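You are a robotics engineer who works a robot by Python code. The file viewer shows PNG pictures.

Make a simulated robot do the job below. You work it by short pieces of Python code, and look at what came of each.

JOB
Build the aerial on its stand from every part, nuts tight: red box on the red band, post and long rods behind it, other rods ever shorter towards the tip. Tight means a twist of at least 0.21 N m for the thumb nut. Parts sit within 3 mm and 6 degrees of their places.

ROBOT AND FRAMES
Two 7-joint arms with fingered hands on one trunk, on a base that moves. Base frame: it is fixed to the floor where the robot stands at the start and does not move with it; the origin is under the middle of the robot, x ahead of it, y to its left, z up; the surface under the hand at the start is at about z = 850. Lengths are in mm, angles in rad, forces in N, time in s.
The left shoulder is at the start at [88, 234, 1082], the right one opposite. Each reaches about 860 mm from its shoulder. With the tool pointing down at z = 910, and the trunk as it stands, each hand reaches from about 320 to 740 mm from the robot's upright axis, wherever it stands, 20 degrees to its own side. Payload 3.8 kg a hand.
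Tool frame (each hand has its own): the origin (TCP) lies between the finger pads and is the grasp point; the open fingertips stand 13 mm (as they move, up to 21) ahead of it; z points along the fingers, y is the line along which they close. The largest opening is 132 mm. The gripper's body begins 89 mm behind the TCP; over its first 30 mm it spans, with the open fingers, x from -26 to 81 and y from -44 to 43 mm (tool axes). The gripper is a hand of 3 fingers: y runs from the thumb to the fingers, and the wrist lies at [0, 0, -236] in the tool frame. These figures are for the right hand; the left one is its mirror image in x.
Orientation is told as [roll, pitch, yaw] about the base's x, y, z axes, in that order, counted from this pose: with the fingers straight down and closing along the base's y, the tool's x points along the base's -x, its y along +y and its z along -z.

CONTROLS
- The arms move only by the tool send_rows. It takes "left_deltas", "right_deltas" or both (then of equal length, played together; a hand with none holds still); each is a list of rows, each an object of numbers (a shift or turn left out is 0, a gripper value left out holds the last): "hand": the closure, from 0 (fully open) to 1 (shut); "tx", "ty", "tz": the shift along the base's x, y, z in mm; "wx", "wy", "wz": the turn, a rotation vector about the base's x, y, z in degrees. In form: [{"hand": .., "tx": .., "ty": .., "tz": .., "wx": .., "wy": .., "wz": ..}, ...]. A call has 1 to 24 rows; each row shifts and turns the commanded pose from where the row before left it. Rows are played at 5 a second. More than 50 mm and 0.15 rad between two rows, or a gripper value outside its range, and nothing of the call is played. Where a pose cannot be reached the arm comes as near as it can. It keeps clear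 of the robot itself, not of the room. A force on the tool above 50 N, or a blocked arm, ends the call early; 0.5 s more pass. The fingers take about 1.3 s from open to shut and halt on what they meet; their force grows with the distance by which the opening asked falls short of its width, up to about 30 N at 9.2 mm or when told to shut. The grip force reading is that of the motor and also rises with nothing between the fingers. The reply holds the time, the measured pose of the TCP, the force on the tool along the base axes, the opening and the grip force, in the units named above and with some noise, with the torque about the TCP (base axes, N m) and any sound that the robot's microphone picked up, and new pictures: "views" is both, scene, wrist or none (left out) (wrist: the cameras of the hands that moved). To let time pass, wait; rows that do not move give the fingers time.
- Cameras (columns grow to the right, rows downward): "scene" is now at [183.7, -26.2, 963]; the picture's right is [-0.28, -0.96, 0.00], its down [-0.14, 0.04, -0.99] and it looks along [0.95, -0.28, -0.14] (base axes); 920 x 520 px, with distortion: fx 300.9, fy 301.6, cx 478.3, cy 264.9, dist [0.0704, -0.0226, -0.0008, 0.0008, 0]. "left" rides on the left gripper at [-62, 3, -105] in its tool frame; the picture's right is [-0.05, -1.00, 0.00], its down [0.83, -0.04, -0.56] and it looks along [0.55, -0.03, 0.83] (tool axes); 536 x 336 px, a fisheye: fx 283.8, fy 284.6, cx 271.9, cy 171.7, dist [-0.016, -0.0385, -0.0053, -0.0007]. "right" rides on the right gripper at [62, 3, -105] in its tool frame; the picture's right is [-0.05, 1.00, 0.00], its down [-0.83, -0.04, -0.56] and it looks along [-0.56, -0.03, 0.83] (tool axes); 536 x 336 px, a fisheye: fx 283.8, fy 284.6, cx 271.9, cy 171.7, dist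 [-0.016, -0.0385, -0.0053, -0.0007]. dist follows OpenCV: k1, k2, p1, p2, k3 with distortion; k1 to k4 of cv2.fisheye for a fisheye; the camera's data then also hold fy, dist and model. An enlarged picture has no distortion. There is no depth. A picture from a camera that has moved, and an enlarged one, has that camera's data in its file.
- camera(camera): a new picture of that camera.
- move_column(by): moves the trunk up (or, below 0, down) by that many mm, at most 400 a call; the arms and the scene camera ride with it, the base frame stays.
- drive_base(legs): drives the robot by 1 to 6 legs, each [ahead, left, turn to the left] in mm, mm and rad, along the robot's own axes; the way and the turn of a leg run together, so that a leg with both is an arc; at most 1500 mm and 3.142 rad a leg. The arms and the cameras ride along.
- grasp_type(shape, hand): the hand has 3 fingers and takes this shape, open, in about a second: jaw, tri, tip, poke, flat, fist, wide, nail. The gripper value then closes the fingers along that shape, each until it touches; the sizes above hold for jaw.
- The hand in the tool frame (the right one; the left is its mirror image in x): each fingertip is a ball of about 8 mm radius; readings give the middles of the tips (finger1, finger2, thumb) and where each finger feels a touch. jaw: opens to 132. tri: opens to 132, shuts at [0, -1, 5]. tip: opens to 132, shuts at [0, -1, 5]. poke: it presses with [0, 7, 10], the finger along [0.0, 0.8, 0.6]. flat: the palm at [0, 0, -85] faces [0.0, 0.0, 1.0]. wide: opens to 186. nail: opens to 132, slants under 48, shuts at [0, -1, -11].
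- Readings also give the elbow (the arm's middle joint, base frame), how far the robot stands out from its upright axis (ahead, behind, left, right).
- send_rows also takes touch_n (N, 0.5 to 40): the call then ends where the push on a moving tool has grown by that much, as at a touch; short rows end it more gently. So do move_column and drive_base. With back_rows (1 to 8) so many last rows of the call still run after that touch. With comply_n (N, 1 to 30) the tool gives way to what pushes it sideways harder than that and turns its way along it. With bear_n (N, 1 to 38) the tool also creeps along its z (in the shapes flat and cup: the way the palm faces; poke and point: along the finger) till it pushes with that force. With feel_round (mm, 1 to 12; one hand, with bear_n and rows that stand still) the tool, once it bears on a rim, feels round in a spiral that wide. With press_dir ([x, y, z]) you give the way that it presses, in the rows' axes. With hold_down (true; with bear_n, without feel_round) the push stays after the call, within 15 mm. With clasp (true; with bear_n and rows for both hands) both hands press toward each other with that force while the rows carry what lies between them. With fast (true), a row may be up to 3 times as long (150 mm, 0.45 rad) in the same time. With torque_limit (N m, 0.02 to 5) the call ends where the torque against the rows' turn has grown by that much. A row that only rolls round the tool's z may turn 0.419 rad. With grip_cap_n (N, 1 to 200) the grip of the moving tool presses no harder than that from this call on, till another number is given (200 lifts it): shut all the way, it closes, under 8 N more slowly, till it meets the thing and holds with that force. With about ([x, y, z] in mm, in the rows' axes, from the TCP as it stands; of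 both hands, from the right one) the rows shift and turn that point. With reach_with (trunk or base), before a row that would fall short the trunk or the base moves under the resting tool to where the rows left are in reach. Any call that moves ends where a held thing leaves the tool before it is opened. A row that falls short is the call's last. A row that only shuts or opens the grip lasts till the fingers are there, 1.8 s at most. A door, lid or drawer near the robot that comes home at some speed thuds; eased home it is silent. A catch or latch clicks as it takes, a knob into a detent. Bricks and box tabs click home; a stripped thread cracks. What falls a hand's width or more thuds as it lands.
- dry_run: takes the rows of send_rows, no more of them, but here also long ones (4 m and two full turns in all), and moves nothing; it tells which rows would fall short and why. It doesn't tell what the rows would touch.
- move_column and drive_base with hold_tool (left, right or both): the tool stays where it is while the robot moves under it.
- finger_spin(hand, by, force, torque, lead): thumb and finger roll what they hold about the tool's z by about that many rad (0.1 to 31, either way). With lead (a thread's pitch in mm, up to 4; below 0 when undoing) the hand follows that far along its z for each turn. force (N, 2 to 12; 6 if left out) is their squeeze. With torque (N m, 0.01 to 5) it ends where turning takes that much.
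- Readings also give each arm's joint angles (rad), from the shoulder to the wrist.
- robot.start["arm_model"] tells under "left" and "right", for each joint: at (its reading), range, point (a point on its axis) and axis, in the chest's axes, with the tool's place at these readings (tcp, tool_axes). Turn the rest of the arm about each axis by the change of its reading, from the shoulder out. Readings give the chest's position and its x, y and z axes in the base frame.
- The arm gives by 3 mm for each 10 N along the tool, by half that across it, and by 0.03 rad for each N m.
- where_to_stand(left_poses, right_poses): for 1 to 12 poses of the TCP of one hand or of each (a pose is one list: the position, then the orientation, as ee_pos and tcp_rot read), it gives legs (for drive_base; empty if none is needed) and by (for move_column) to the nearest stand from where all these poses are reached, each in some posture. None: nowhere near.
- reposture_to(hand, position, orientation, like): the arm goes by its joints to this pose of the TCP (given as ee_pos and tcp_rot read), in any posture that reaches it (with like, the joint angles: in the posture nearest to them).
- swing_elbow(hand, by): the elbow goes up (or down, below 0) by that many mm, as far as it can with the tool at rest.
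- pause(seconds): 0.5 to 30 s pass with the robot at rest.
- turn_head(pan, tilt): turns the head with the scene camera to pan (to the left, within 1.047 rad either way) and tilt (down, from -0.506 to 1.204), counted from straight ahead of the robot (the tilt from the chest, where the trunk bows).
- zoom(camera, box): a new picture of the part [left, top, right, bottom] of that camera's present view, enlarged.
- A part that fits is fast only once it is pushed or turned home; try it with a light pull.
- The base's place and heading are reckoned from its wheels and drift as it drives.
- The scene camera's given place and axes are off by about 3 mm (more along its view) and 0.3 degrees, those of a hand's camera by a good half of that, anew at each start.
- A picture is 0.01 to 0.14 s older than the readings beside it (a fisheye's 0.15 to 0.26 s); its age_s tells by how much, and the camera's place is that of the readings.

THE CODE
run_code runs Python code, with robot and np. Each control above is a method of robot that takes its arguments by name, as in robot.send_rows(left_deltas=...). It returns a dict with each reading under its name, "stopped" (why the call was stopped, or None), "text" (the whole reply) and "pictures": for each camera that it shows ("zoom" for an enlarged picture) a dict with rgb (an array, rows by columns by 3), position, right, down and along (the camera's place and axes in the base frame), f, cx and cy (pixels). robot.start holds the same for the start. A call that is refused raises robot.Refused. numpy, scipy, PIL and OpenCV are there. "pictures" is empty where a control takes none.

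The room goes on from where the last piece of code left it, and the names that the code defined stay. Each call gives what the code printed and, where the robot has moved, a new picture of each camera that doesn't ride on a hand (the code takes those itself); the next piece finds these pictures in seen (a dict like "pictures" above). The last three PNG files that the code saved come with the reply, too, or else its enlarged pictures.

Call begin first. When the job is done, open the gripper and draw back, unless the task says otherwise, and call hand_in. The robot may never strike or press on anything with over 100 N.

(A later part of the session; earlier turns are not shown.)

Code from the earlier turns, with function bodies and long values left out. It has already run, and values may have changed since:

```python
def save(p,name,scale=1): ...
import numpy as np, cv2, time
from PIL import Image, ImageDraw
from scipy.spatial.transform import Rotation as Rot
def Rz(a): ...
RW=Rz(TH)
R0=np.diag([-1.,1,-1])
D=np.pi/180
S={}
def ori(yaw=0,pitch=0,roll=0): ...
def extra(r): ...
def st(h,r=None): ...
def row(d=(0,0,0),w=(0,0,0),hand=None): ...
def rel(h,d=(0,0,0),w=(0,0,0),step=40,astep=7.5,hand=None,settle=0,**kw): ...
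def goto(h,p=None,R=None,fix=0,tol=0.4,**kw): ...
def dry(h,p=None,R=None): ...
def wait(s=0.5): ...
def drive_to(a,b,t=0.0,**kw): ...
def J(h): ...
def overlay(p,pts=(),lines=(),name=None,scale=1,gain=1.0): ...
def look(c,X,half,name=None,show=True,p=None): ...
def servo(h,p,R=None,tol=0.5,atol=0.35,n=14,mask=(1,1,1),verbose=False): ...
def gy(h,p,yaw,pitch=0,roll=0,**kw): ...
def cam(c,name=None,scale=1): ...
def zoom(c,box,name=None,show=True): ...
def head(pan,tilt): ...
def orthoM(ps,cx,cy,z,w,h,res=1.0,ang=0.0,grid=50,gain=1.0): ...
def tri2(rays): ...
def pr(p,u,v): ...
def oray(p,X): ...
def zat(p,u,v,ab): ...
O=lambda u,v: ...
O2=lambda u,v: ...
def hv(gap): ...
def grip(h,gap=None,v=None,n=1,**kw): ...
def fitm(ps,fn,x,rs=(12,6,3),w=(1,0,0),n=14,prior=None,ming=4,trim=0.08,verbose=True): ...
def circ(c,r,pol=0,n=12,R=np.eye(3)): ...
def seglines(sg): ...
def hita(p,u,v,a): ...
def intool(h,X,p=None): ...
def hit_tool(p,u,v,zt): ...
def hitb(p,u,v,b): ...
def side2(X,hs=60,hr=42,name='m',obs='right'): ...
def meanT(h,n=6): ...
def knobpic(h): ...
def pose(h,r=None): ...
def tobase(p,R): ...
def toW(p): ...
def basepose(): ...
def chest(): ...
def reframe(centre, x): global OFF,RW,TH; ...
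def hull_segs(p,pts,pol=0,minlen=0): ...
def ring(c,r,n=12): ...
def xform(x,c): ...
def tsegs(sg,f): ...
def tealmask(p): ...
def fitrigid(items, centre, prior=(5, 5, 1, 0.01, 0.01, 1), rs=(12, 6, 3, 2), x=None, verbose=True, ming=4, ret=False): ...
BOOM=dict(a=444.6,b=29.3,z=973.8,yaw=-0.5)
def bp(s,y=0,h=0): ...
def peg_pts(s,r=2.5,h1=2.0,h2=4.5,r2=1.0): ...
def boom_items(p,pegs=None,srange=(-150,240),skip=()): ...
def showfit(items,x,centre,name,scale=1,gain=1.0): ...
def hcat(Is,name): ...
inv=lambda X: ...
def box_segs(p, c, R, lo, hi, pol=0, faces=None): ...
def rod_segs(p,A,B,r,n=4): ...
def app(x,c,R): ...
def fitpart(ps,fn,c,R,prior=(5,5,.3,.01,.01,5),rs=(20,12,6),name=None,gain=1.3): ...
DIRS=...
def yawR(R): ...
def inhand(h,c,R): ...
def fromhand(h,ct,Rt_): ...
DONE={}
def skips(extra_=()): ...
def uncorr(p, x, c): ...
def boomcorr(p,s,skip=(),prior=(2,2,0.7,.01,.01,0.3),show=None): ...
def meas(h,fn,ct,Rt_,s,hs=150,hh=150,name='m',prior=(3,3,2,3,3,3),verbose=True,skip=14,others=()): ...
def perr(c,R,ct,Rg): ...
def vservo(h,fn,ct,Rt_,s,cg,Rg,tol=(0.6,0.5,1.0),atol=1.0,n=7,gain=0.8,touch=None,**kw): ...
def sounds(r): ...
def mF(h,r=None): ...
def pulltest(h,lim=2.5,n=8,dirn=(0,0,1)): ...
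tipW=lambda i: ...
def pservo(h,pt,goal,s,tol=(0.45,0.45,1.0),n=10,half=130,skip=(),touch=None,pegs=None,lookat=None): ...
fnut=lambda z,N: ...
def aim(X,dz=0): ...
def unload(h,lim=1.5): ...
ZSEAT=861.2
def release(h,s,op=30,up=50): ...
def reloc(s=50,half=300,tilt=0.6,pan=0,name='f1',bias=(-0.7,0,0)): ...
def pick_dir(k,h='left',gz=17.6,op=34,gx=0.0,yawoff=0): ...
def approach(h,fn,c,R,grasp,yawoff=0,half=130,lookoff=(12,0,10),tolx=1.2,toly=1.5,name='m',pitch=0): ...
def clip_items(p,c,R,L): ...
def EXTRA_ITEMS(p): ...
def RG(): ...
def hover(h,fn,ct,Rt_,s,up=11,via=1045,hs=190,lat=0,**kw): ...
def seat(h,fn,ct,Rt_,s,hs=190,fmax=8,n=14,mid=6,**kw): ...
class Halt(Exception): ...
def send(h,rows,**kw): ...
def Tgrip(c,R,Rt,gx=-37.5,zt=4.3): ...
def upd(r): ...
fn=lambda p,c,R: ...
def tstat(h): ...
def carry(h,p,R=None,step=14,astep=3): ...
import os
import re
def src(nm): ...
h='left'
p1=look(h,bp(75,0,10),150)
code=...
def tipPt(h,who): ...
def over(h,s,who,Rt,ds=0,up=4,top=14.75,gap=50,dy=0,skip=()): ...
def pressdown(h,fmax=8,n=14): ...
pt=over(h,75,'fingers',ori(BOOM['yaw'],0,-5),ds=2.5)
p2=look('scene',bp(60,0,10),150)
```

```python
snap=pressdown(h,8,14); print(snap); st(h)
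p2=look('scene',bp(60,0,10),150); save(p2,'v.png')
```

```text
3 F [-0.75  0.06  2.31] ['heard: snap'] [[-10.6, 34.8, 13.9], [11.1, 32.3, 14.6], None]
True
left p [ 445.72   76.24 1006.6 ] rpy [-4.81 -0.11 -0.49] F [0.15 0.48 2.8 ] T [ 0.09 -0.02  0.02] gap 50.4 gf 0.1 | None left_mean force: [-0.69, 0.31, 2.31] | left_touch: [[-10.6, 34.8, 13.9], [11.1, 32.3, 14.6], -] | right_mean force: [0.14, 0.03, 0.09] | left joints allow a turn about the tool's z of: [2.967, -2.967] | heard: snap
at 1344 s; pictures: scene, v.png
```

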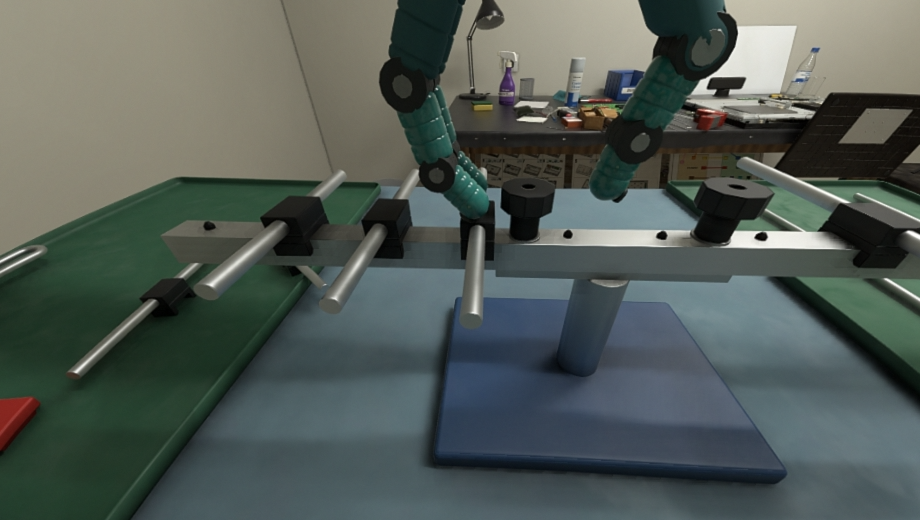

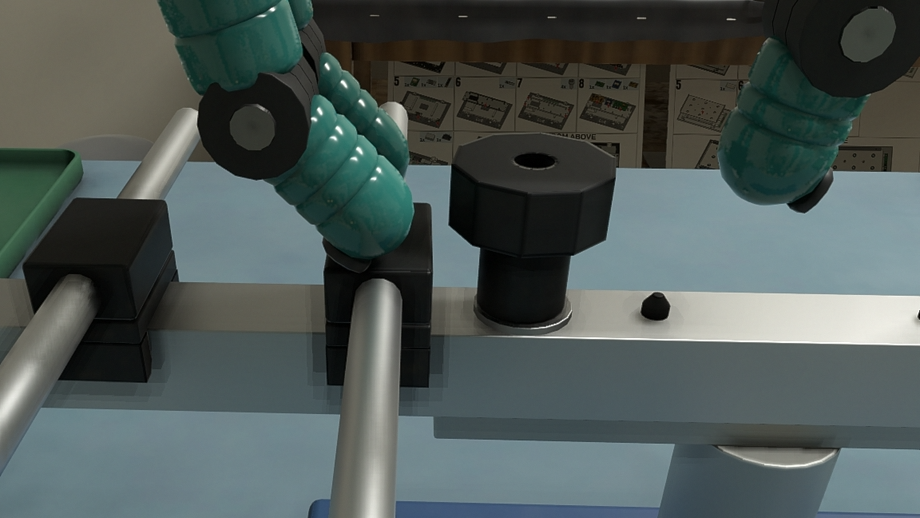

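```python
DONE[75]=True
rel(h,(0,0,8),step=4); rel(h,(0,0,45),step=15)
code='''
def pre_rod(k,h='left',gz=15.5,op=20,gx=-37.0,yawoff=0):
    d=DIRS[k]; c=np.array([*d['c'],ZSEAT]); R=Rz(d['yaw']*D); fn=lambda p,c,R:clip_items(p,c,R,d['L'])
    grip(h,op,grip_cap_n=200); yw=d['yaw']+yawoff; G=c+R@[gx,0,0]
    P=pose(h)[0]; gy(h,[G[0]*0.8+0.2*P[0],G[1]*0.8+0.2*P[1],1050],yw)
    gy(h,G+[0,0,90],yw); gy(h,G+[0,0,44],yw,step=20); wait(0.7)
    z=look(h,(G+c)/2+[0,0,10],140); c,R=fitpart([z],fn,c,R,prior=(5,5,.05,.01,.01,5),rs=(24,16,10,6),name='a0')
    out=approach(h,fn,c,R,(gx,0,gz),yawoff=yawoff,name='a1',lookoff=(12+(gx if yawoff==0 else -gx)*0.7,0,10),half=140)
    if out is None: return None
    hcat([Image.open(n+'.png') for n in('a0','a1')],'pick'); [os.remove(n+'.png') for n in('a0','a1')]
    return fn,out[0],out[1]
def close_rod(h,fn,c,R,gs=(16.6,13.2,9.8,6.4,3.0)):
    ct,Rt_=inhand(h,c,R)
    for g in gs: grip(h,g,n=2)
    tstat(h); rel(h,(0,0,30),step=5); wait(0.5); tstat(h)
    c,R=fromhand(h,ct,Rt_); z=look(h,(c+pose(h)[0])/2,140)
    c,R=fitpart([z],fn,c,R,prior=(3,3,1,3,3,3),name='a2'); ct,Rt_=inhand(h,c,R); print(ct)
    return ct,Rt_
'''
open('/workdir/lib33.py','w').write(code); exec(code)
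head(0.6,0.6)
out=pre_rod('c'); st(h)
```

```text
part [507.21 394.03 861.2 ] [-0.    0.    6.93] sd [0.07 0.08 0.05 0.01 0.01 0.12] 47/57
part [508.31 393.   861.2 ] [-0.    0.    7.05] sd [0.06 0.08 0.03 0.01 0.01 0.11] 34/43
 err [ 0.73  0.03 -1.5 ] -0.19
part [508.36 391.61 861.19] [0.   0.   6.53] sd [0.06 0.08 0.03 0.01 0.01 0.11] 33/41
 err [ 0.64 -1.12 -0.51] -0.71
left p [470.84 388.44 877.2 ] rpy [-0.11 -0.34  7.24] F [-1.16 -0.62 -0.2 ] T [ 0.02  0.02 -0.01] gap 20.0 gf 0.1 | None left_mean force: [-0.42, 0.23, 0.01] | right_mean force: [0.03, 0.48, 0.03]
at 1359 s; pictures: scene, pick.png
```

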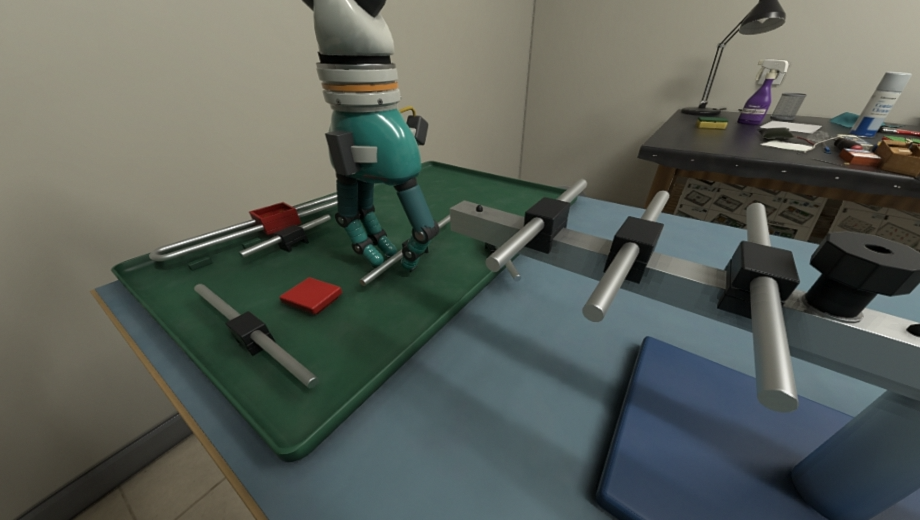

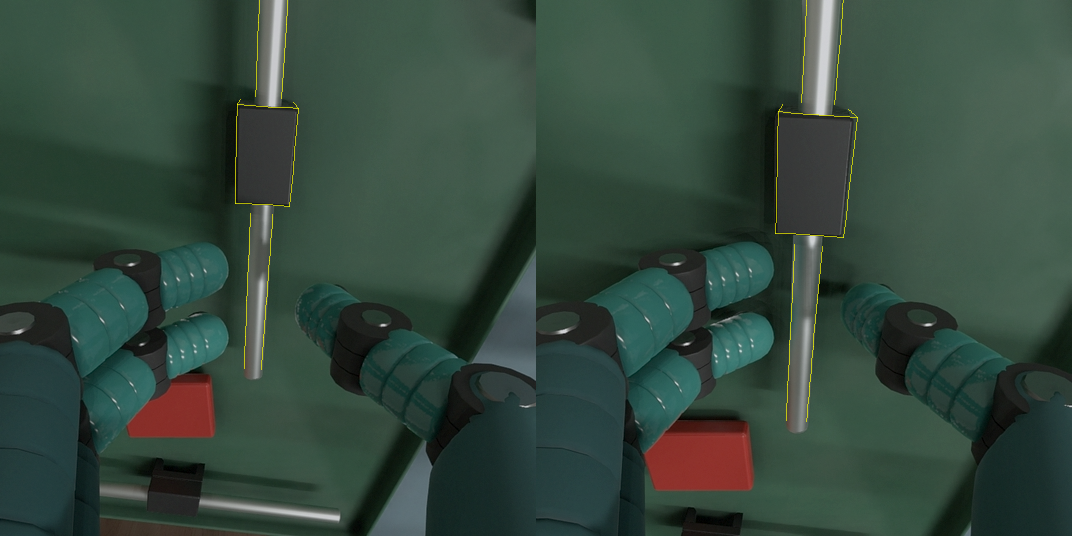

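```python
fn,c,R=out
ct,Rt_=close_rod(h,fn,c,R); st(h); print(Rot.from_matrix(Rt_@R0.T).as_euler('xyz',degrees=True))
```

```text
1363.5 7.1 11.9 [[-11.8, 4.0, 5.4], [11.3, 4.8, 5.4], [0.4, -3.8, 4.0]]
1365.6 7.1 12.9 [[-11.7, 4.9, 5.1], [11.1, 4.3, 4.9], [0.6, -3.8, 4.0]]
part [507.55 391.46 891.05] [-0.14  1.45  7.55] sd [0.08 0.1  0.31 0.47 0.37 0.1 ] 52/60
[-36.91  -1.05  16.04]
left p [470.72 387.87 906.9 ] rpy [ 0.   -0.29  7.18] F [-0.87  0.96  0.1 ] T [-0.02  0.02 -0.02] gap 7.1 gf 12.9 | None left_mean force: [0.04, 0.28, -0.11] | left_touch: [[-11.7, 4.9, 5.1], [11.1, 4.3, 4.9], [0.6, -3.8, 4.0]] | right_mean force: [-0.13, -0.24, -0.09]
[ 0.14  1.74 -0.37]
at 1366 s; pictures: scene, a2.png
```

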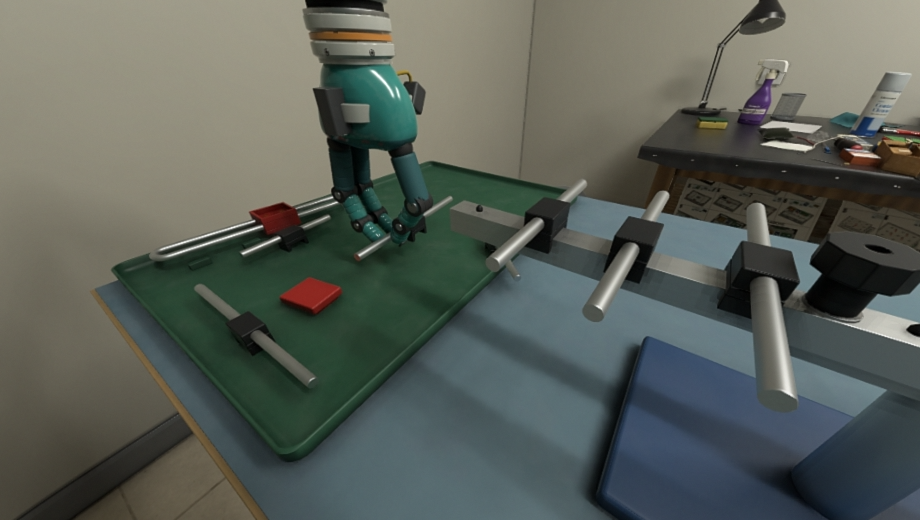

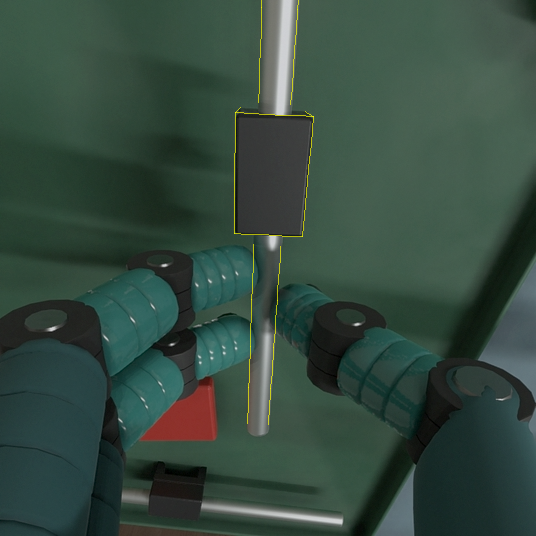

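```python
s=-25; FLIP=0; KW=dict(prior=(3,3,2,2,2,3)); Rg=RG()
P=pose(h)[0]; carry(h,[P[0],P[1],1045])
Rt=Rg@Rt_.T; T=bp(s+7,0,32)-Rt@ct
carry(h,[T[0],T[1],1045],Rt,step=18); aim(bp(s),0.1)
carry(h,T,Rt,step=8); wait(0.5)
c,R,ct,Rt_=vservo(h,fn,ct,Rt_,s,bp(s+7,0,32),Rg,hs=190,tol=(1.2,1.2,2),atol=1.5,n=3,**KW); tstat(h); print(ct)
```

```text
1368.2 7.1 12.7 [[-11.8, 4.0, 5.7], [11.0, 3.9, 4.4], [0.2, -4.0, 4.4]]
1373.5 6.4 12.5 [[-11.9, 3.4, 4.2], [11.2, 3.6, 5.3], [-0.3, -4.2, 4.2]]
1376.1 6.2 10.3 [[-12.7, 2.4, 5.1], [12.0, 3.1, 5.2], [0.0, -5.6, 4.9]]
part [ 445.33    9.9  1004.15] [ 1.39 -0.33 -1.1 ] sd [0.08 0.09 0.06 0.44 0.24 0.16] 59/63
   e [-1.13  1.9   2.05] w [-1.39  0.35  0.44] F [-0.95 -0.02 -0.2 ]
part [ 445.54   11.76 1006.26] [ 0.29 -0.3  -0.62] sd [0.08 0.13 0.07 0.59 0.24 0.15] 59/61
   e [-1.35  0.04 -0.06] w [-0.29  0.3  -0.03] F [0.16 0.16 0.2 ]
part [ 444.12   11.22 1007.18] [ 0.62 -0.3  -0.64] sd [0.08 0.09 0.06 0.43 0.24 0.15] 61/64
   e [ 0.08  0.58 -0.98] w [-0.61  0.3  -0.01] F [ 0.25  0.19 -0.4 ]
1379.2 5.7 9.9 [[-12.0, 3.4, 5.0], [12.2, 2.6, 4.2], [-0.2, -4.8, 4.4]]
[-36.7   -1.43  14.68]
at 1379 s; pictures: scene, m.png
```

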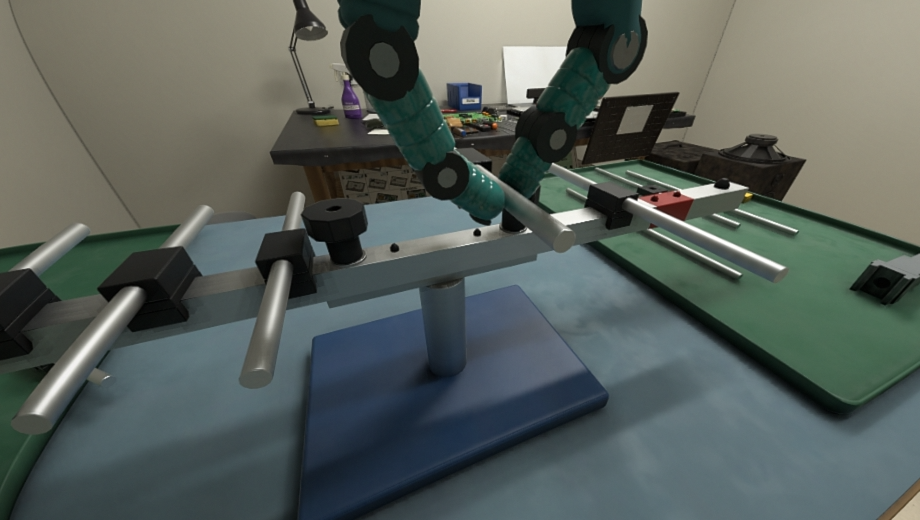

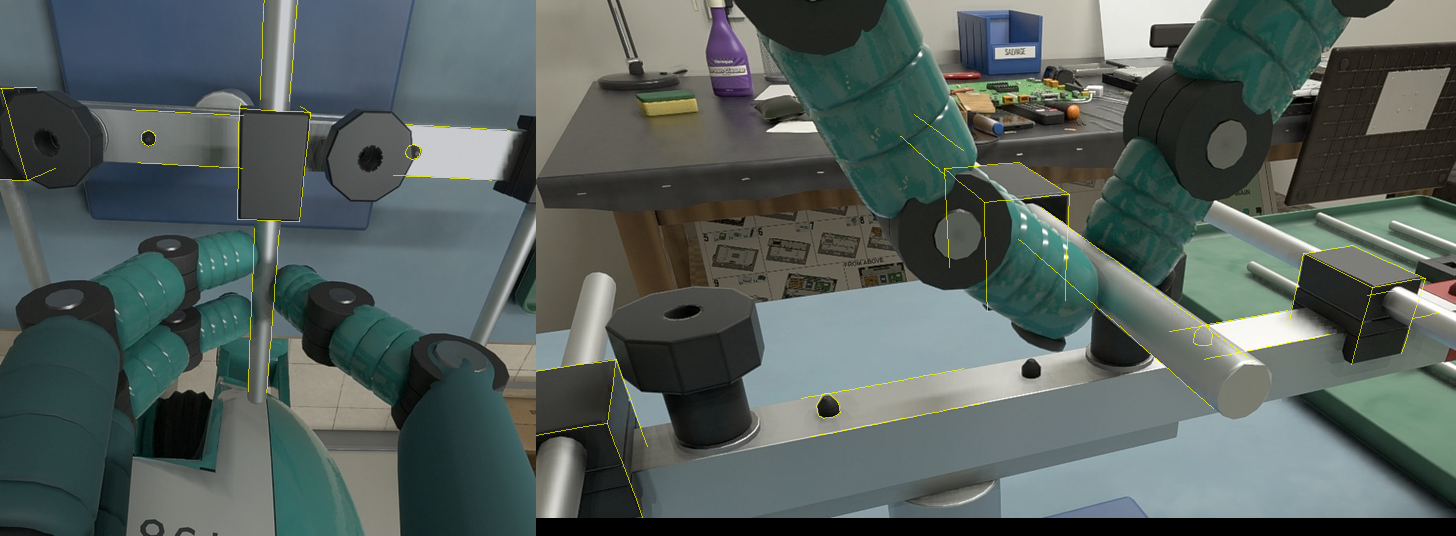

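```python
def lower_rod(h,fn,ct,Rt_,s,sg,**KW):
    Rg=RG()
    for lat,up,tol in((4,20,(1.2,1.2,2)),(1,11.5,(0.9,0.8,1.5))):
        c,R=fromhand(h,ct,Rt_); c0=lower_rod.c
        r=rel(h,bp(s+sg*lat,0,up)-c0,step=2.5,settle=2,touch_n=2.5)
        if r.get('stopped'): print('touch'); st(h)
        wait(0.5)
        c,R,ct,Rt_=vservo(h,fn,ct,Rt_,s,bp(s+sg*lat,0,up),Rg,hs=190,tol=tol,atol=1.5,n=4,touch=2.5,**KW); lower_rod.c=c; tstat(h)
    return c,R,ct,Rt_
lower_rod.c=c
c,R,ct,Rt_=lower_rod(h,fn,ct,Rt_,s,1,**KW)
snap,c,R,ct,Rt_=seat(h,fn,ct,Rt_,s,fmax=1.2,n=7,**KW); tstat(h)
```

```text
part [443.72   9.66 995.1 ] [ 0.64 -0.17 -1.34] sd [0.09 0.09 0.07 0.46 0.17 0.14] 55/64
   e [ 0.44 -0.86 -0.9 ] w [-0.63  0.18  0.69] F [-0.09 -0.35  0.3 ]
1381.5 6.2 10.8 [[-10.9, 3.3, 5.6], [11.5, 3.4, 4.7], [-0.5, -4.2, 4.8]]
part [445.37   4.96 986.09] [ 1.3  -0.34 -2.14] sd [0.1  0.07 0.11 0.43 0.26 0.19] 56/80
   e [-1.24  0.84 -0.39] w [-1.29  0.37  1.49] F [-0.91 -0.43 -0.2 ]
part [444.22   7.85 986.21] [ 6.22 -0.68  1.16] sd [0.09 0.11 0.11 0.53 0.22 0.19] 50/68
   e [-0.09 -2.05 -0.51] w [-6.22  0.65 -1.84] F [-0.5  -0.07 -0.9 ]
part [443.63   4.54 984.88] [-5.54  1.13 -1.62] sd [0.07 0.1  0.07 0.5  0.18 0.14] 69/90
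   e [0.5  1.26 0.82] w [ 5.52 -1.24  0.91] F [-0.05  1.04 -0.4 ]
part [444.35   4.8  985.2 ] [-2.77 -0.44 -0.75] sd [0.08 0.17 0.09 0.73 0.21 0.16] 53/62
   e [-0.22  1.    0.5 ] w [2.78 0.41 0.11] F [ 0.08 -0.82 -0.3 ]
1388.4 6.5 10.1 [[-10.8, 3.1, 4.9], [11.9, 3.9, 4.9], [0.0, -4.5, 5.2]]
part [444.32   4.43 980.68] [-0.61 -2.14 -1.25] sd [0.08 0.13 0.07 0.58 0.22 0.19] 50/65
   e [-0.21  0.37 -0.48] w [0.64 2.13 0.61] F [-0.92  0.2   0.5 ]
part [443.89   4.58 978.75] [-0.69  1.62 -0.53] sd [0.08 0.11 0.09 0.57 0.21 0.16] 50/68
   e [0.22 0.22 1.45] w [ 0.67 -1.63 -0.13] F [ 1.09 -0.68 -0.7 ]
part [444.31   5.15 974.17] [ 2.5  -3.23 -0.47] sd [0.09 0.09 0.09 0.47 0.23 0.16] 60/84
snap False off [ 0.19  0.34 -0.03] ct [-37.77  -2.04  14.  ] [[-11.2, 3.3, 5.1], [11.5, 3.1, 5.3], [-0.4, -5.1, 5.4]]
1397.6 6.5 11.0 [[-11.2, 3.3, 5.1], [11.5, 3.1, 5.3], [-0.4, -5.1, 5.4]]
at 1398 s; pictures: scene, m.png
```

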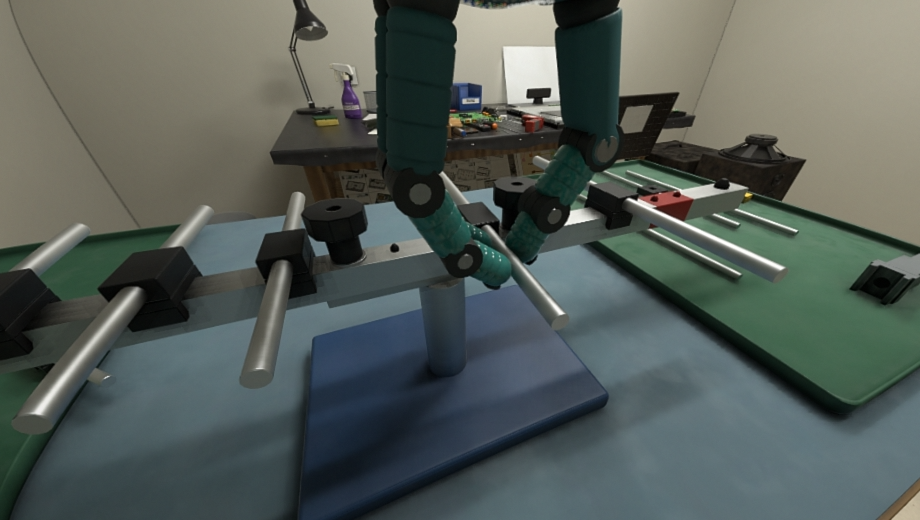

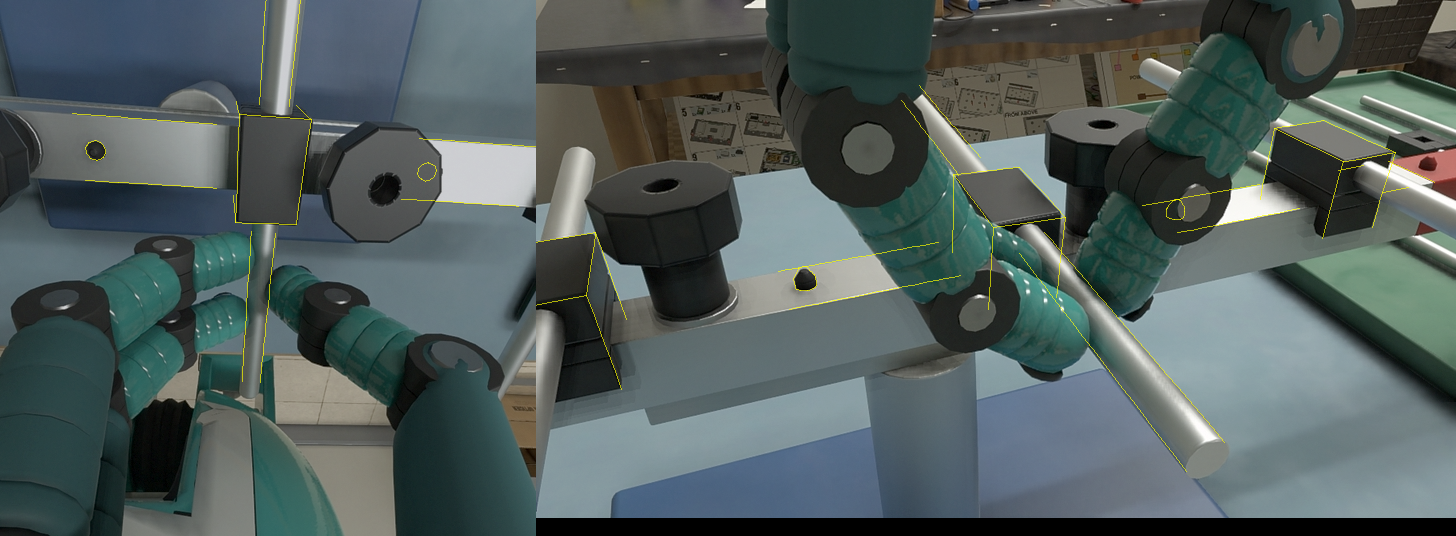

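```python
rel(h,(0,0,1.0),settle=1); grip(h,9,n=2); grip(h,18,n=2); rel(h,(0,0,40),step=6); wait(0.5)
p1=look(h,bp(s,0,10),150); p2=look('scene',bp(s,0,10),150)
c,R=fitpart([p1,p2],fn,bp(s),RG(),prior=(2,2,2,2,2,2),rs=(10,6)); print(c-bp(s))
hcat([overlay(q,lines=[l for it in fn(q,c,R) for l in seglines(it[1])]) for q in (p1,p2)],'v')
pt=over(h,s,'fingers',ori(BOOM['yaw'],0,-5),ds=2.5,gap=50); st(h); print(pt)
p2=look('scene',bp(s,0,10),150); save(p2,'w.png')
```

```text
part [443.65   5.39 973.34] [ 0.04  0.2  -1.17] sd [0.11 0.07 0.07 0.29 0.16 0.12] 95/124
[-0.46  0.59 -0.86]
   e [0.52 0.33 1.04] x [0.39 0.83 0.59] [0.1  0.15 0.18] 84 84 F [0.73 0.05 0.6 ]
left p [ 443.29  -24.44 1008.4 ] rpy [-4.76  0.4  -0.49] F [0.73 0.05 0.6 ] T [ 0.   -0.04 -0.01] gap 50.5 gf 0.1 | None left_mean force: [-0.37, -0.32, 0.19] | right_mean force: [0.05, 0.17, 0.21]
[-0.5  32.75  4.7 ]
at 1408 s; pictures: scene, v.png, m.png, w.png
```

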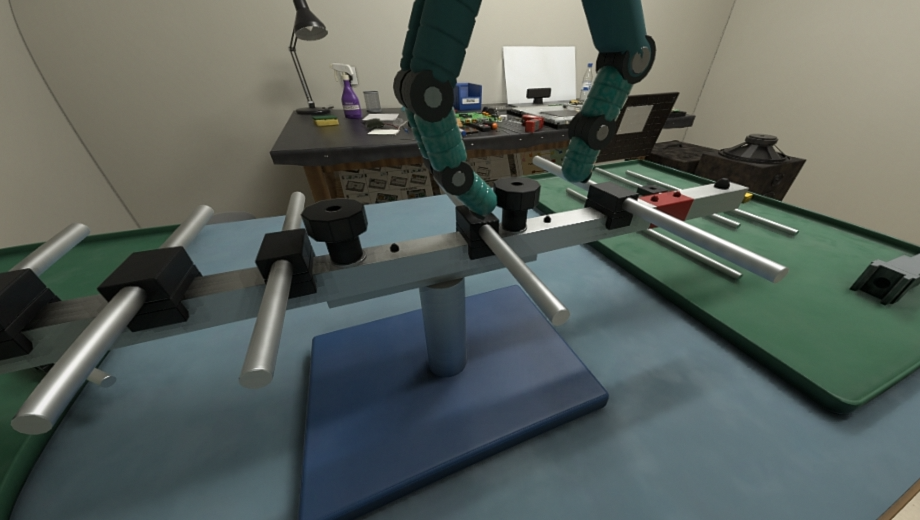

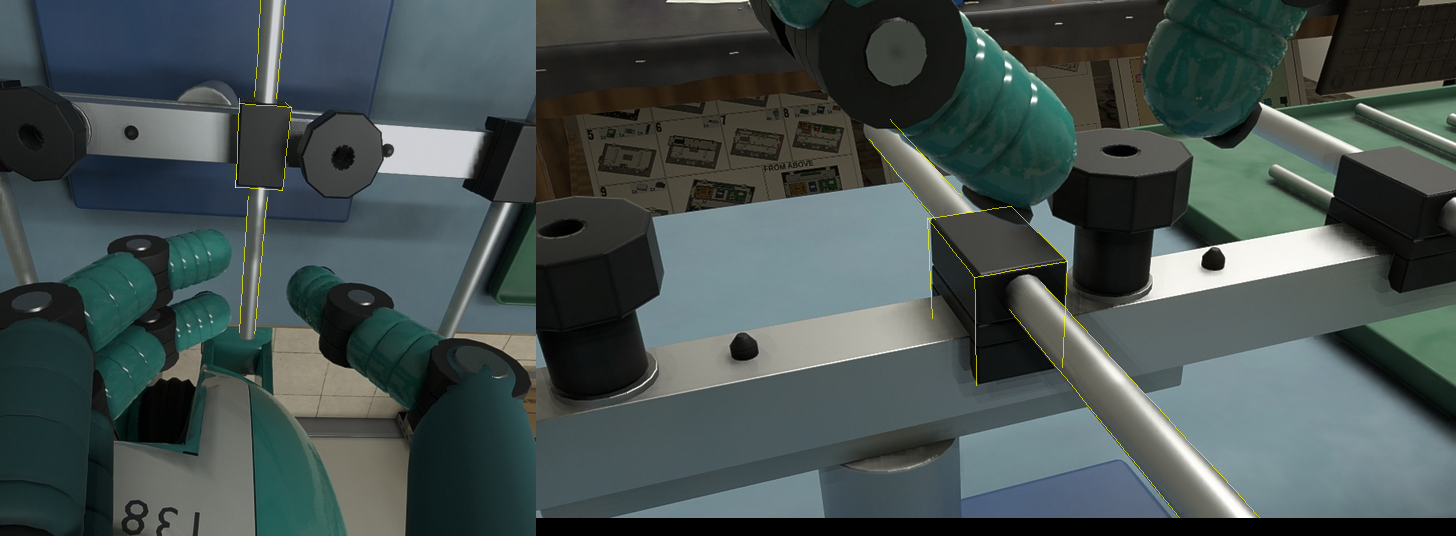

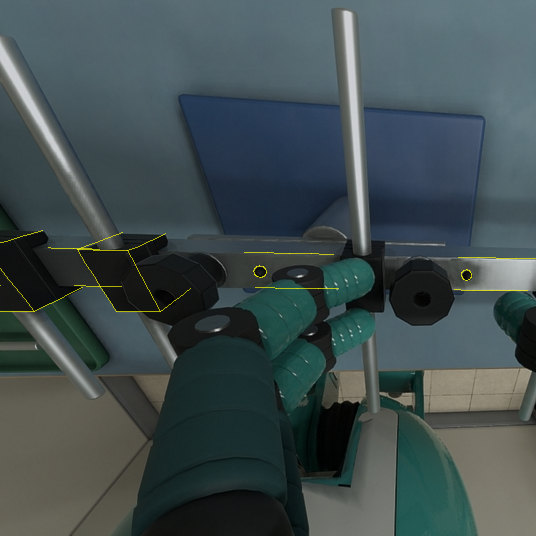

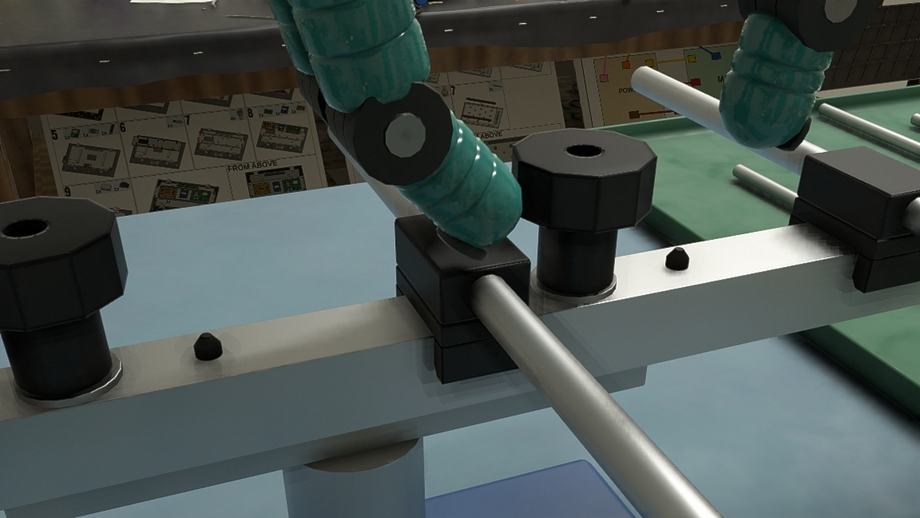

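```python
snap=pressdown(h,8,14); print(snap)
if snap:
    DONE[s]=True
    rel(h,(0,0,8),step=4); rel(h,(0,0,50),step=15)
    goto(h,[520,300,1060],ori(0)); grip(h,20); gy(h,[560,320,960],20); wait(0.7)
    p=cam(h); I=orthoM([p],560,330,862,260,260,res=0.4,grid=20); I.save('o.png')
    print(dry(h,[599,346,877],None))
```

```text
3 F [0.7  0.33 1.5 ] [] [None, [6.9, 32.4, 14.9], None]
4 F [0.84 0.56 6.68] ['heard: snap'] [[-13.3, 33.4, 13.8], [9.5, 31.0, 14.4], None]
True
every row is in reach
left fingertips at the last pose, as now bent (base frame): [[690.0, 142.0, 875.0], [666.0, 143.0, 875.0], [678.0, 106.0, 876.0]]
at 1421 s; pictures: scene, o.png
```

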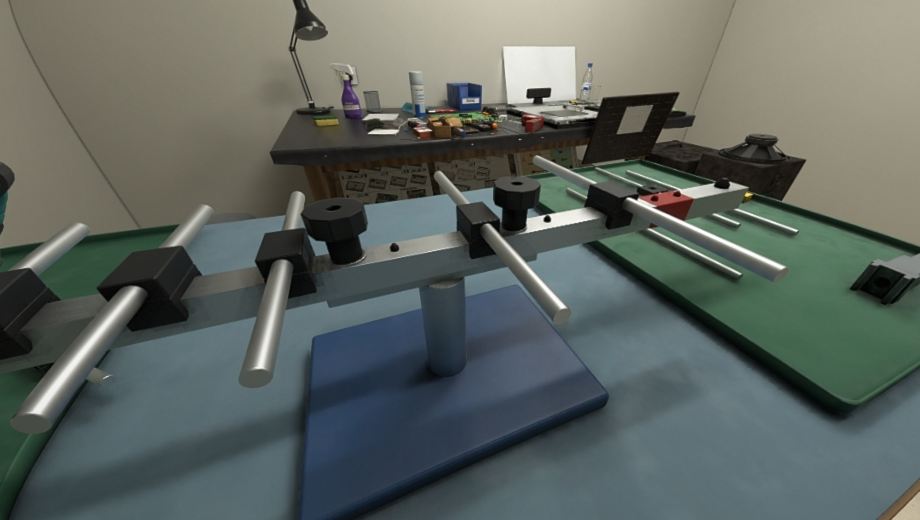

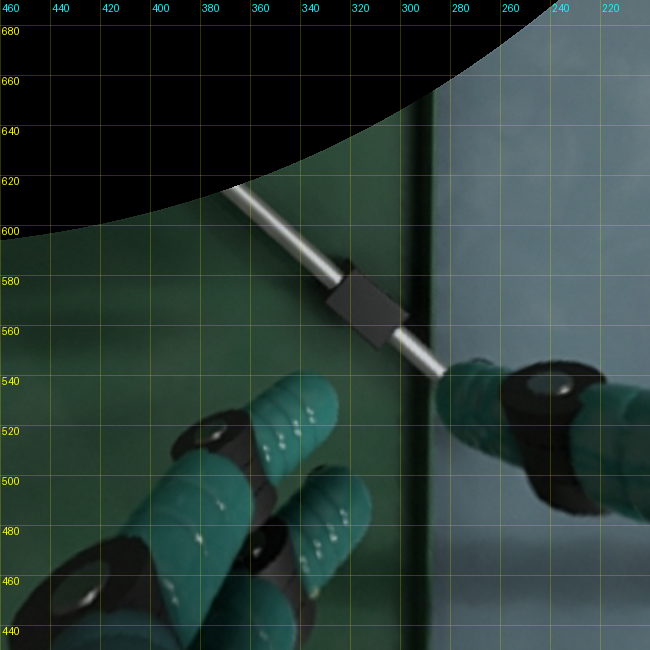

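```python
DIRS['g']['yaw']=48-180
rel(h,(0,0,90),step=30)
gy(h,[600,360,1050],-60); gy(h,[600,360,1050],-132); st(h); print(J(h) if callable(J) else '', S['left_elbow'])
head(0.5,0.55)
out=pre_rod('g',gx=-43); st(h)
```

```text
left p [ 598.34  360.93 1049.3 ] rpy [   0.11   -0.06 -128.21] F [-0.12 -0.26 -0.2 ] T [0.   0.02 0.01] gap 20.3 gf 0.1 | None left hand out of reach, approached as far as the arm can: row 10 (row 10: joint 7 at its end (1 is at the shoulder); short by 0.0 mm and 0.07 rad) | left joints allow a turn about the tool's z of: [0.0, -5.934]
[ 1.43  1.11 -0.93  1.59 -1.53  1.81 -3.01] [536.3, 388.9, 1215.8]
part [571.03 315.17 861.2 ] [  -0.      0.   -131.64] sd [0.15 0.15 0.05 0.01 0.01 0.23] 44/62
far off [  1.86  -8.42 -71.3 ] [-0.09  0.16 -2.52]
part [571.35 315.07 861.2 ] [  -0.      0.   -131.18] sd [0.12 0.12 0.03 0.01 0.01 0.2 ] 39/51
 err [  3.8    8.02 -79.  ] -1.72
part [571.17 314.82 861.2 ] [  -0.    0. -131.] sd [0.11 0.11 0.03 0.01 0.01 0.17] 37/50
 err [  3.     8.19 -64.4 ] -1.54
part [570.38 314.71 861.2 ] [  -0.      0.   -132.02] sd [0.11 0.11 0.03 0.01 0.01 0.17] 38/46
 err [  5.37   6.67 -50.2 ] -2.55
part [570.69 314.64 861.2 ] [  -0.      0.   -131.26] sd [0.09 0.1  0.03 0.01 0.01 0.14] 39/52
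 err [  4.06   4.5  -43.8 ] -1.79
part [571.72 314.64 861.19] [  -0.      0.   -131.03] sd [0.08 0.09 0.03 0.01 0.01 0.14] 40/48
 err [  2.66   3.78 -31.71] -1.22
part [571.2  314.49 861.19] [  -0.      0.   -131.45] sd [0.07 0.08 0.03 0.01 0.01 0.15] 22/30
 err [  0.69   3.54 -12.01] -1.18
left p [597.47 349.59 888.7 ] rpy [   0.29    0.4  -130.27] F [-0.34 -0.54  0.2 ] T [-0.02 -0.02  0.03] gap 20.3 gf 0.1 | None left_mean force: [0.16, 0.05, -0.04] | right_mean force: [-0.21, 0.35, -0.36]
at 1440 s; pictures: scene, pick.png
```

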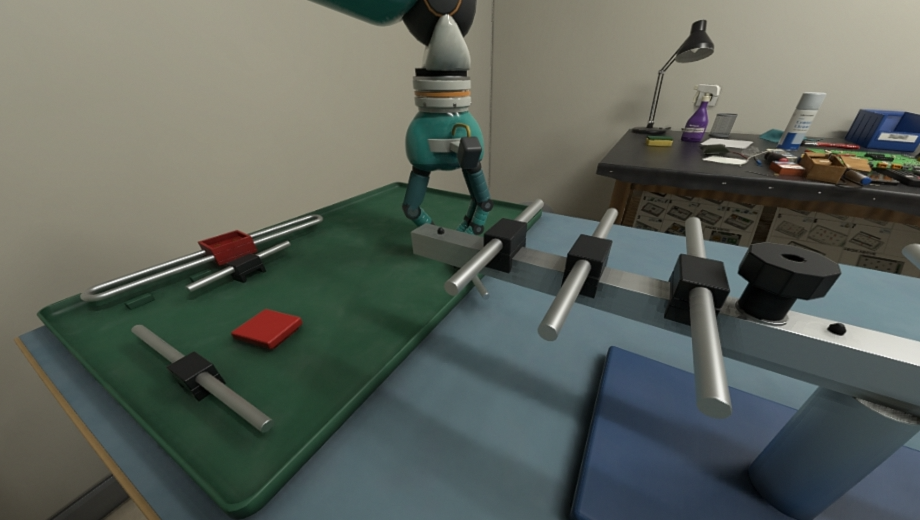

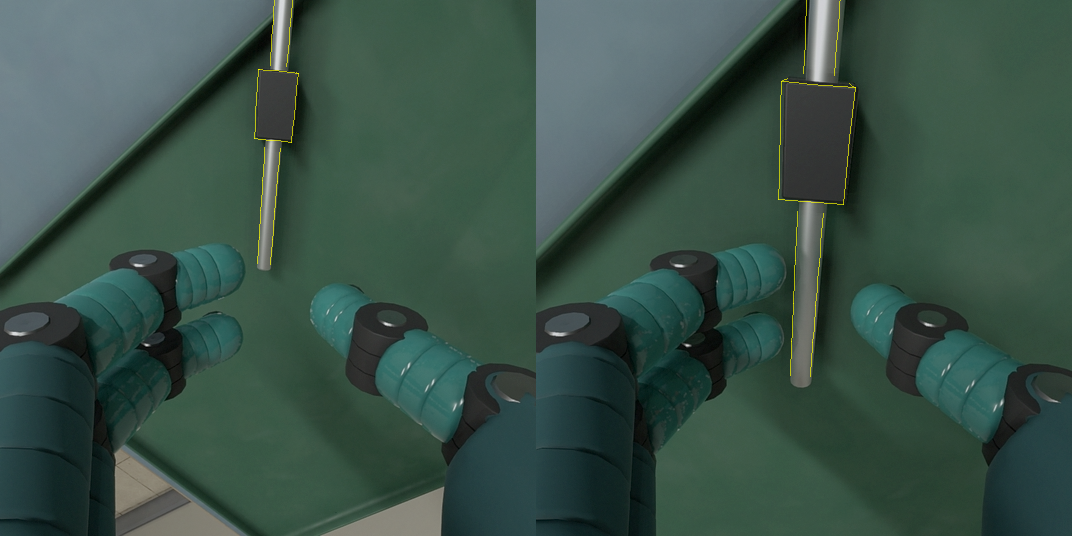

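```python
print(J(h),S['left_elbow'])
r=rel(h,(0,0,20),(0,0,3),step=7); st(h); print(J(h),S['left_elbow'])
r=upd(robot.swing_elbow(hand=h,by=-40)); st(h); print(J(h),S['left_elbow'],extra(r))
print(robot.start['arm_model']['left'])
```

```text
[ 1.45  1.09 -1.45  1.62 -1.54  1.3  -3.01] [539.8, 385.9, 1200.0]
left p [597.14 349.04 905.3 ] rpy [   0.29    0.4  -127.58] F [ 0.7  -0.18  1.2 ] T [0.   0.   0.03] gap 20.3 gf 0.0 | None left joints allow a turn about the tool's z of: [0.0, -5.934]
[ 1.48  1.11 -1.44  1.64 -1.52  1.33 -2.96] [542.1, 383.3, 1209.7]
left p [596.48 348.81 904.8 ] rpy [   0.29    0.34 -127.58] F [ 0.64 -0.3   0.  ] T [-0.03  0.01 -0.03] gap 20.3 gf 0.1 | None 
[ 1.33  1.08 -1.21  1.63 -1.63  1.46 -2.96] [535.4, 388.9, 1178.9] 
{'at': [2.02999, 0.76445, -0.97913, 1.61234, -1.45508, 1.9052, -0.23998], 'range': [[-1.15192, 2.96706], [-0.40143, 2.56563], [-2.56563, 2.56563], [0.03491, 2.51327], [-2.86234, 2.86234], [-2.00713, 2.00713], [-3.00197, 3.00197]], 'point': [[20.0, 173.9, 0.0], [38.3, 234.2, 28.1], [115.8, 264.3, 77.5], [299.2, 307.6, 205.1], [328.1, 228.3, 258.3], [338.8, 42.7, 338.1], [363.5, 42.7, 288.9]], 'axis': [[0.0, -0.9553, -0.2955], [-0.4432, -0.2649, 0.8564], [-0.8015, -0.3109, -0.5109], [0.5918, -0.2892, -0.7524], [-0.0529, 0.9175, -0.3942], [0.8673, 0.2378, 0.4373], [-0.4502, 0.0, 0.8929]], 'slides': [False, False, False, False, False, False, False], 'tcp': [445.2, 42.7, 127.0], 'tool_axes': [[-0.8929, -0.0001, -0.4502], [-0.0001, 1.0, 0.0], [0.4502, 0.0, -0.8929]]}
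at 1442 s; pictures: scene
```

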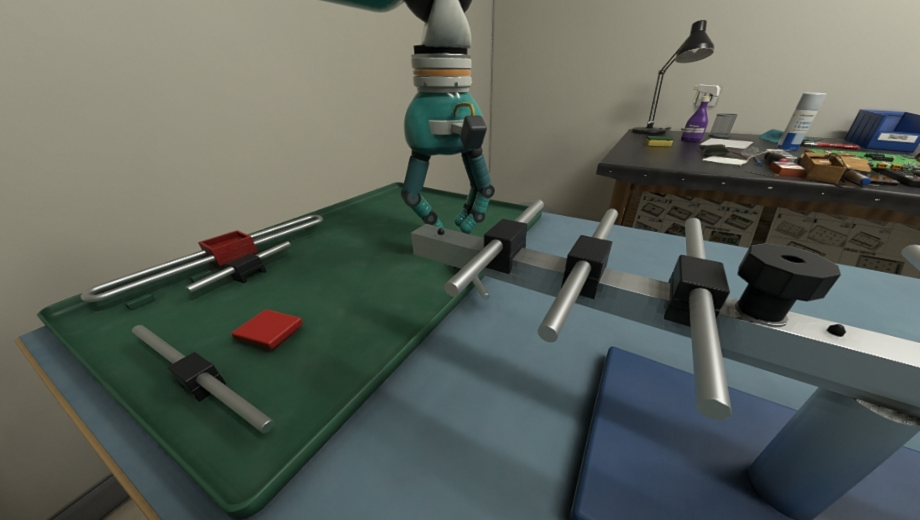

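```python
rel(h,(0,0,150),(0,0,10),step=30); st(h)
drive_to(104.7,156,0)
x=reloc(s=100,half=300,tilt=0.6,pan=0); print(x)
```

```text
left p [ 596.15  350.92 1054.5 ] rpy [   0.4     0.46 -117.84] F [ 0.79  0.17 -0.1 ] T [0.02 0.02 0.02] gap 20.3 gf 0.0 | None left joints allow a turn about the tool's z of: [0.175, -5.76]
base [105.38 156.85   0.01] None 
fit [-0.51  0.4  -0.87  0.   -0.    0.11] sd [0.12 0.06 0.07 0.01 0.01 0.05] med 0.33 in 156/168
[-0.51  0.4  -0.87  0.   -0.    0.11]
at 1447 s; pictures: scene, f1.png
```

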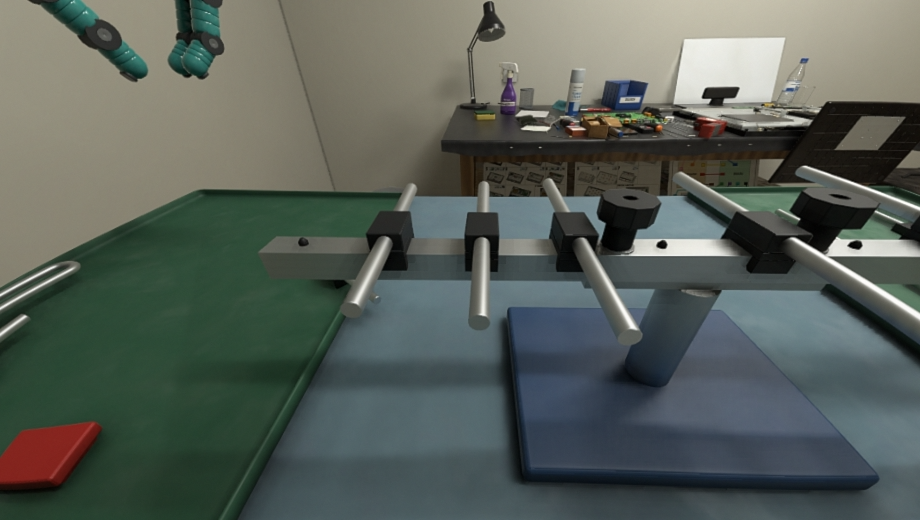

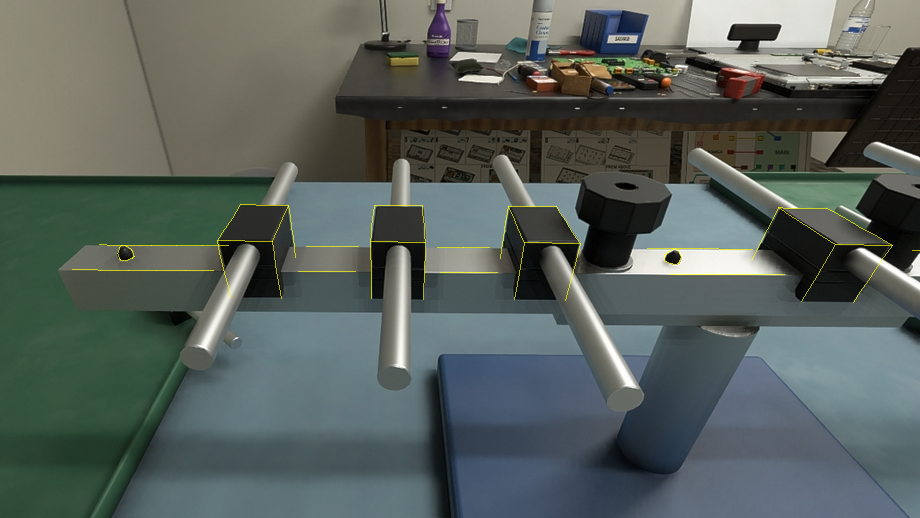

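```python
code='''
def send(h,rows,**kw):
    for k in('press_dir','about'):
        if k in kw: kw[k]=[float(x) for x in RW@np.array(kw[k],float)]
    r=upd(robot.send_rows(**{h+'_deltas':rows},**kw)); s_=r.get('stopped')
    if s_ and not('as much as was asked' in s_ or 'amount asked' in s_): raise Halt(s_+' | '+extra(r))
    if any('thud' in l or 'crack' in l for l in sounds(r)): raise Halt(extra(r))
    if 'out of reach' in r['text']: raise Halt('short | '+extra(r))
    return r
'''
open('/workdir/lib34.py','w').write(code); exec(code)
DIRS['g'].update(c=(571.2,314.6),yaw=-131.3)
print(dry(h,[599,346,1000],ori(-131.5)))
gy(h,[599,346,1000],-131.5); print(J(h)); print(dry(h,[599,346,877],ori(-133)))
```

```text
every row is in reach
left fingertips at the last pose, as now bent (base frame): [[679.0, 106.0, 995.0], [701.0, 117.0, 995.0], [672.0, 143.0, 996.0]]
[ 1.51  0.98 -1.14  1.61 -1.52  1.65 -2.92]
every row is in reach
left fingertips at the last pose, as now bent (base frame): [[679.0, 105.0, 873.0], [701.0, 115.0, 873.0], [673.0, 142.0, 874.0]]
at 1448 s; pictures: scene
```

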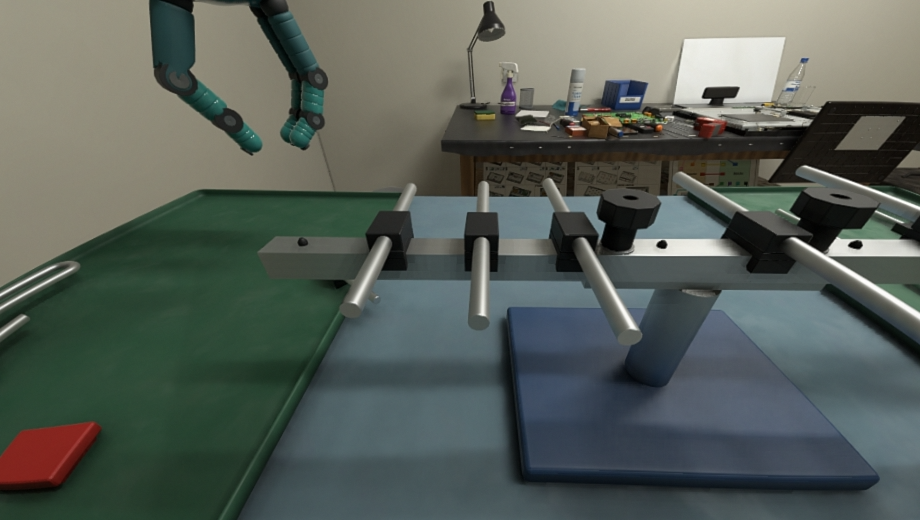

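```python
head(0.4,0.6)
out=pre_rod('g',gx=-43); st(h); print(J(h))
```

```text
part [570.65 315.57 861.19] [   0.     0.  -131.8] sd [0.09 0.1  0.05 0.01 0.01 0.15] 30/46
part [571.4  315.64 861.19] [  -0.      0.   -131.27] sd [0.07 0.07 0.03 0.01 0.01 0.13] 22/29
 err [-1.85  2.27  2.09] 0.49
part [571.4  315.49 861.19] [  -0.      0.   -131.27] sd [0.07 0.08 0.03 0.01 0.01 0.18] 18/28
 err [-0.95 -0.35 -2.01] 0.03
part [571.08 314.75 861.18] [  -0.      0.   -131.91] sd [0.07 0.08 0.03 0.01 0.01 0.15] 27/35
 err [ 0.67  0.49 -0.22] -0.61
left p [599.88 347.58 876.9 ] rpy [   0.4    -0.06 -131.3 ] F [-0.38  0.18  0.4 ] T [-0.02 -0.01  0.04] gap 20.3 gf 0.0 | None left_mean force: [0.08, -0.01, -0.02] | right_mean force: [0.17, 0.17, -0.16]
[ 1.32  0.92 -1.22  1.58 -1.7   1.45 -2.93]
at 1459 s; pictures: scene, pick.png
```

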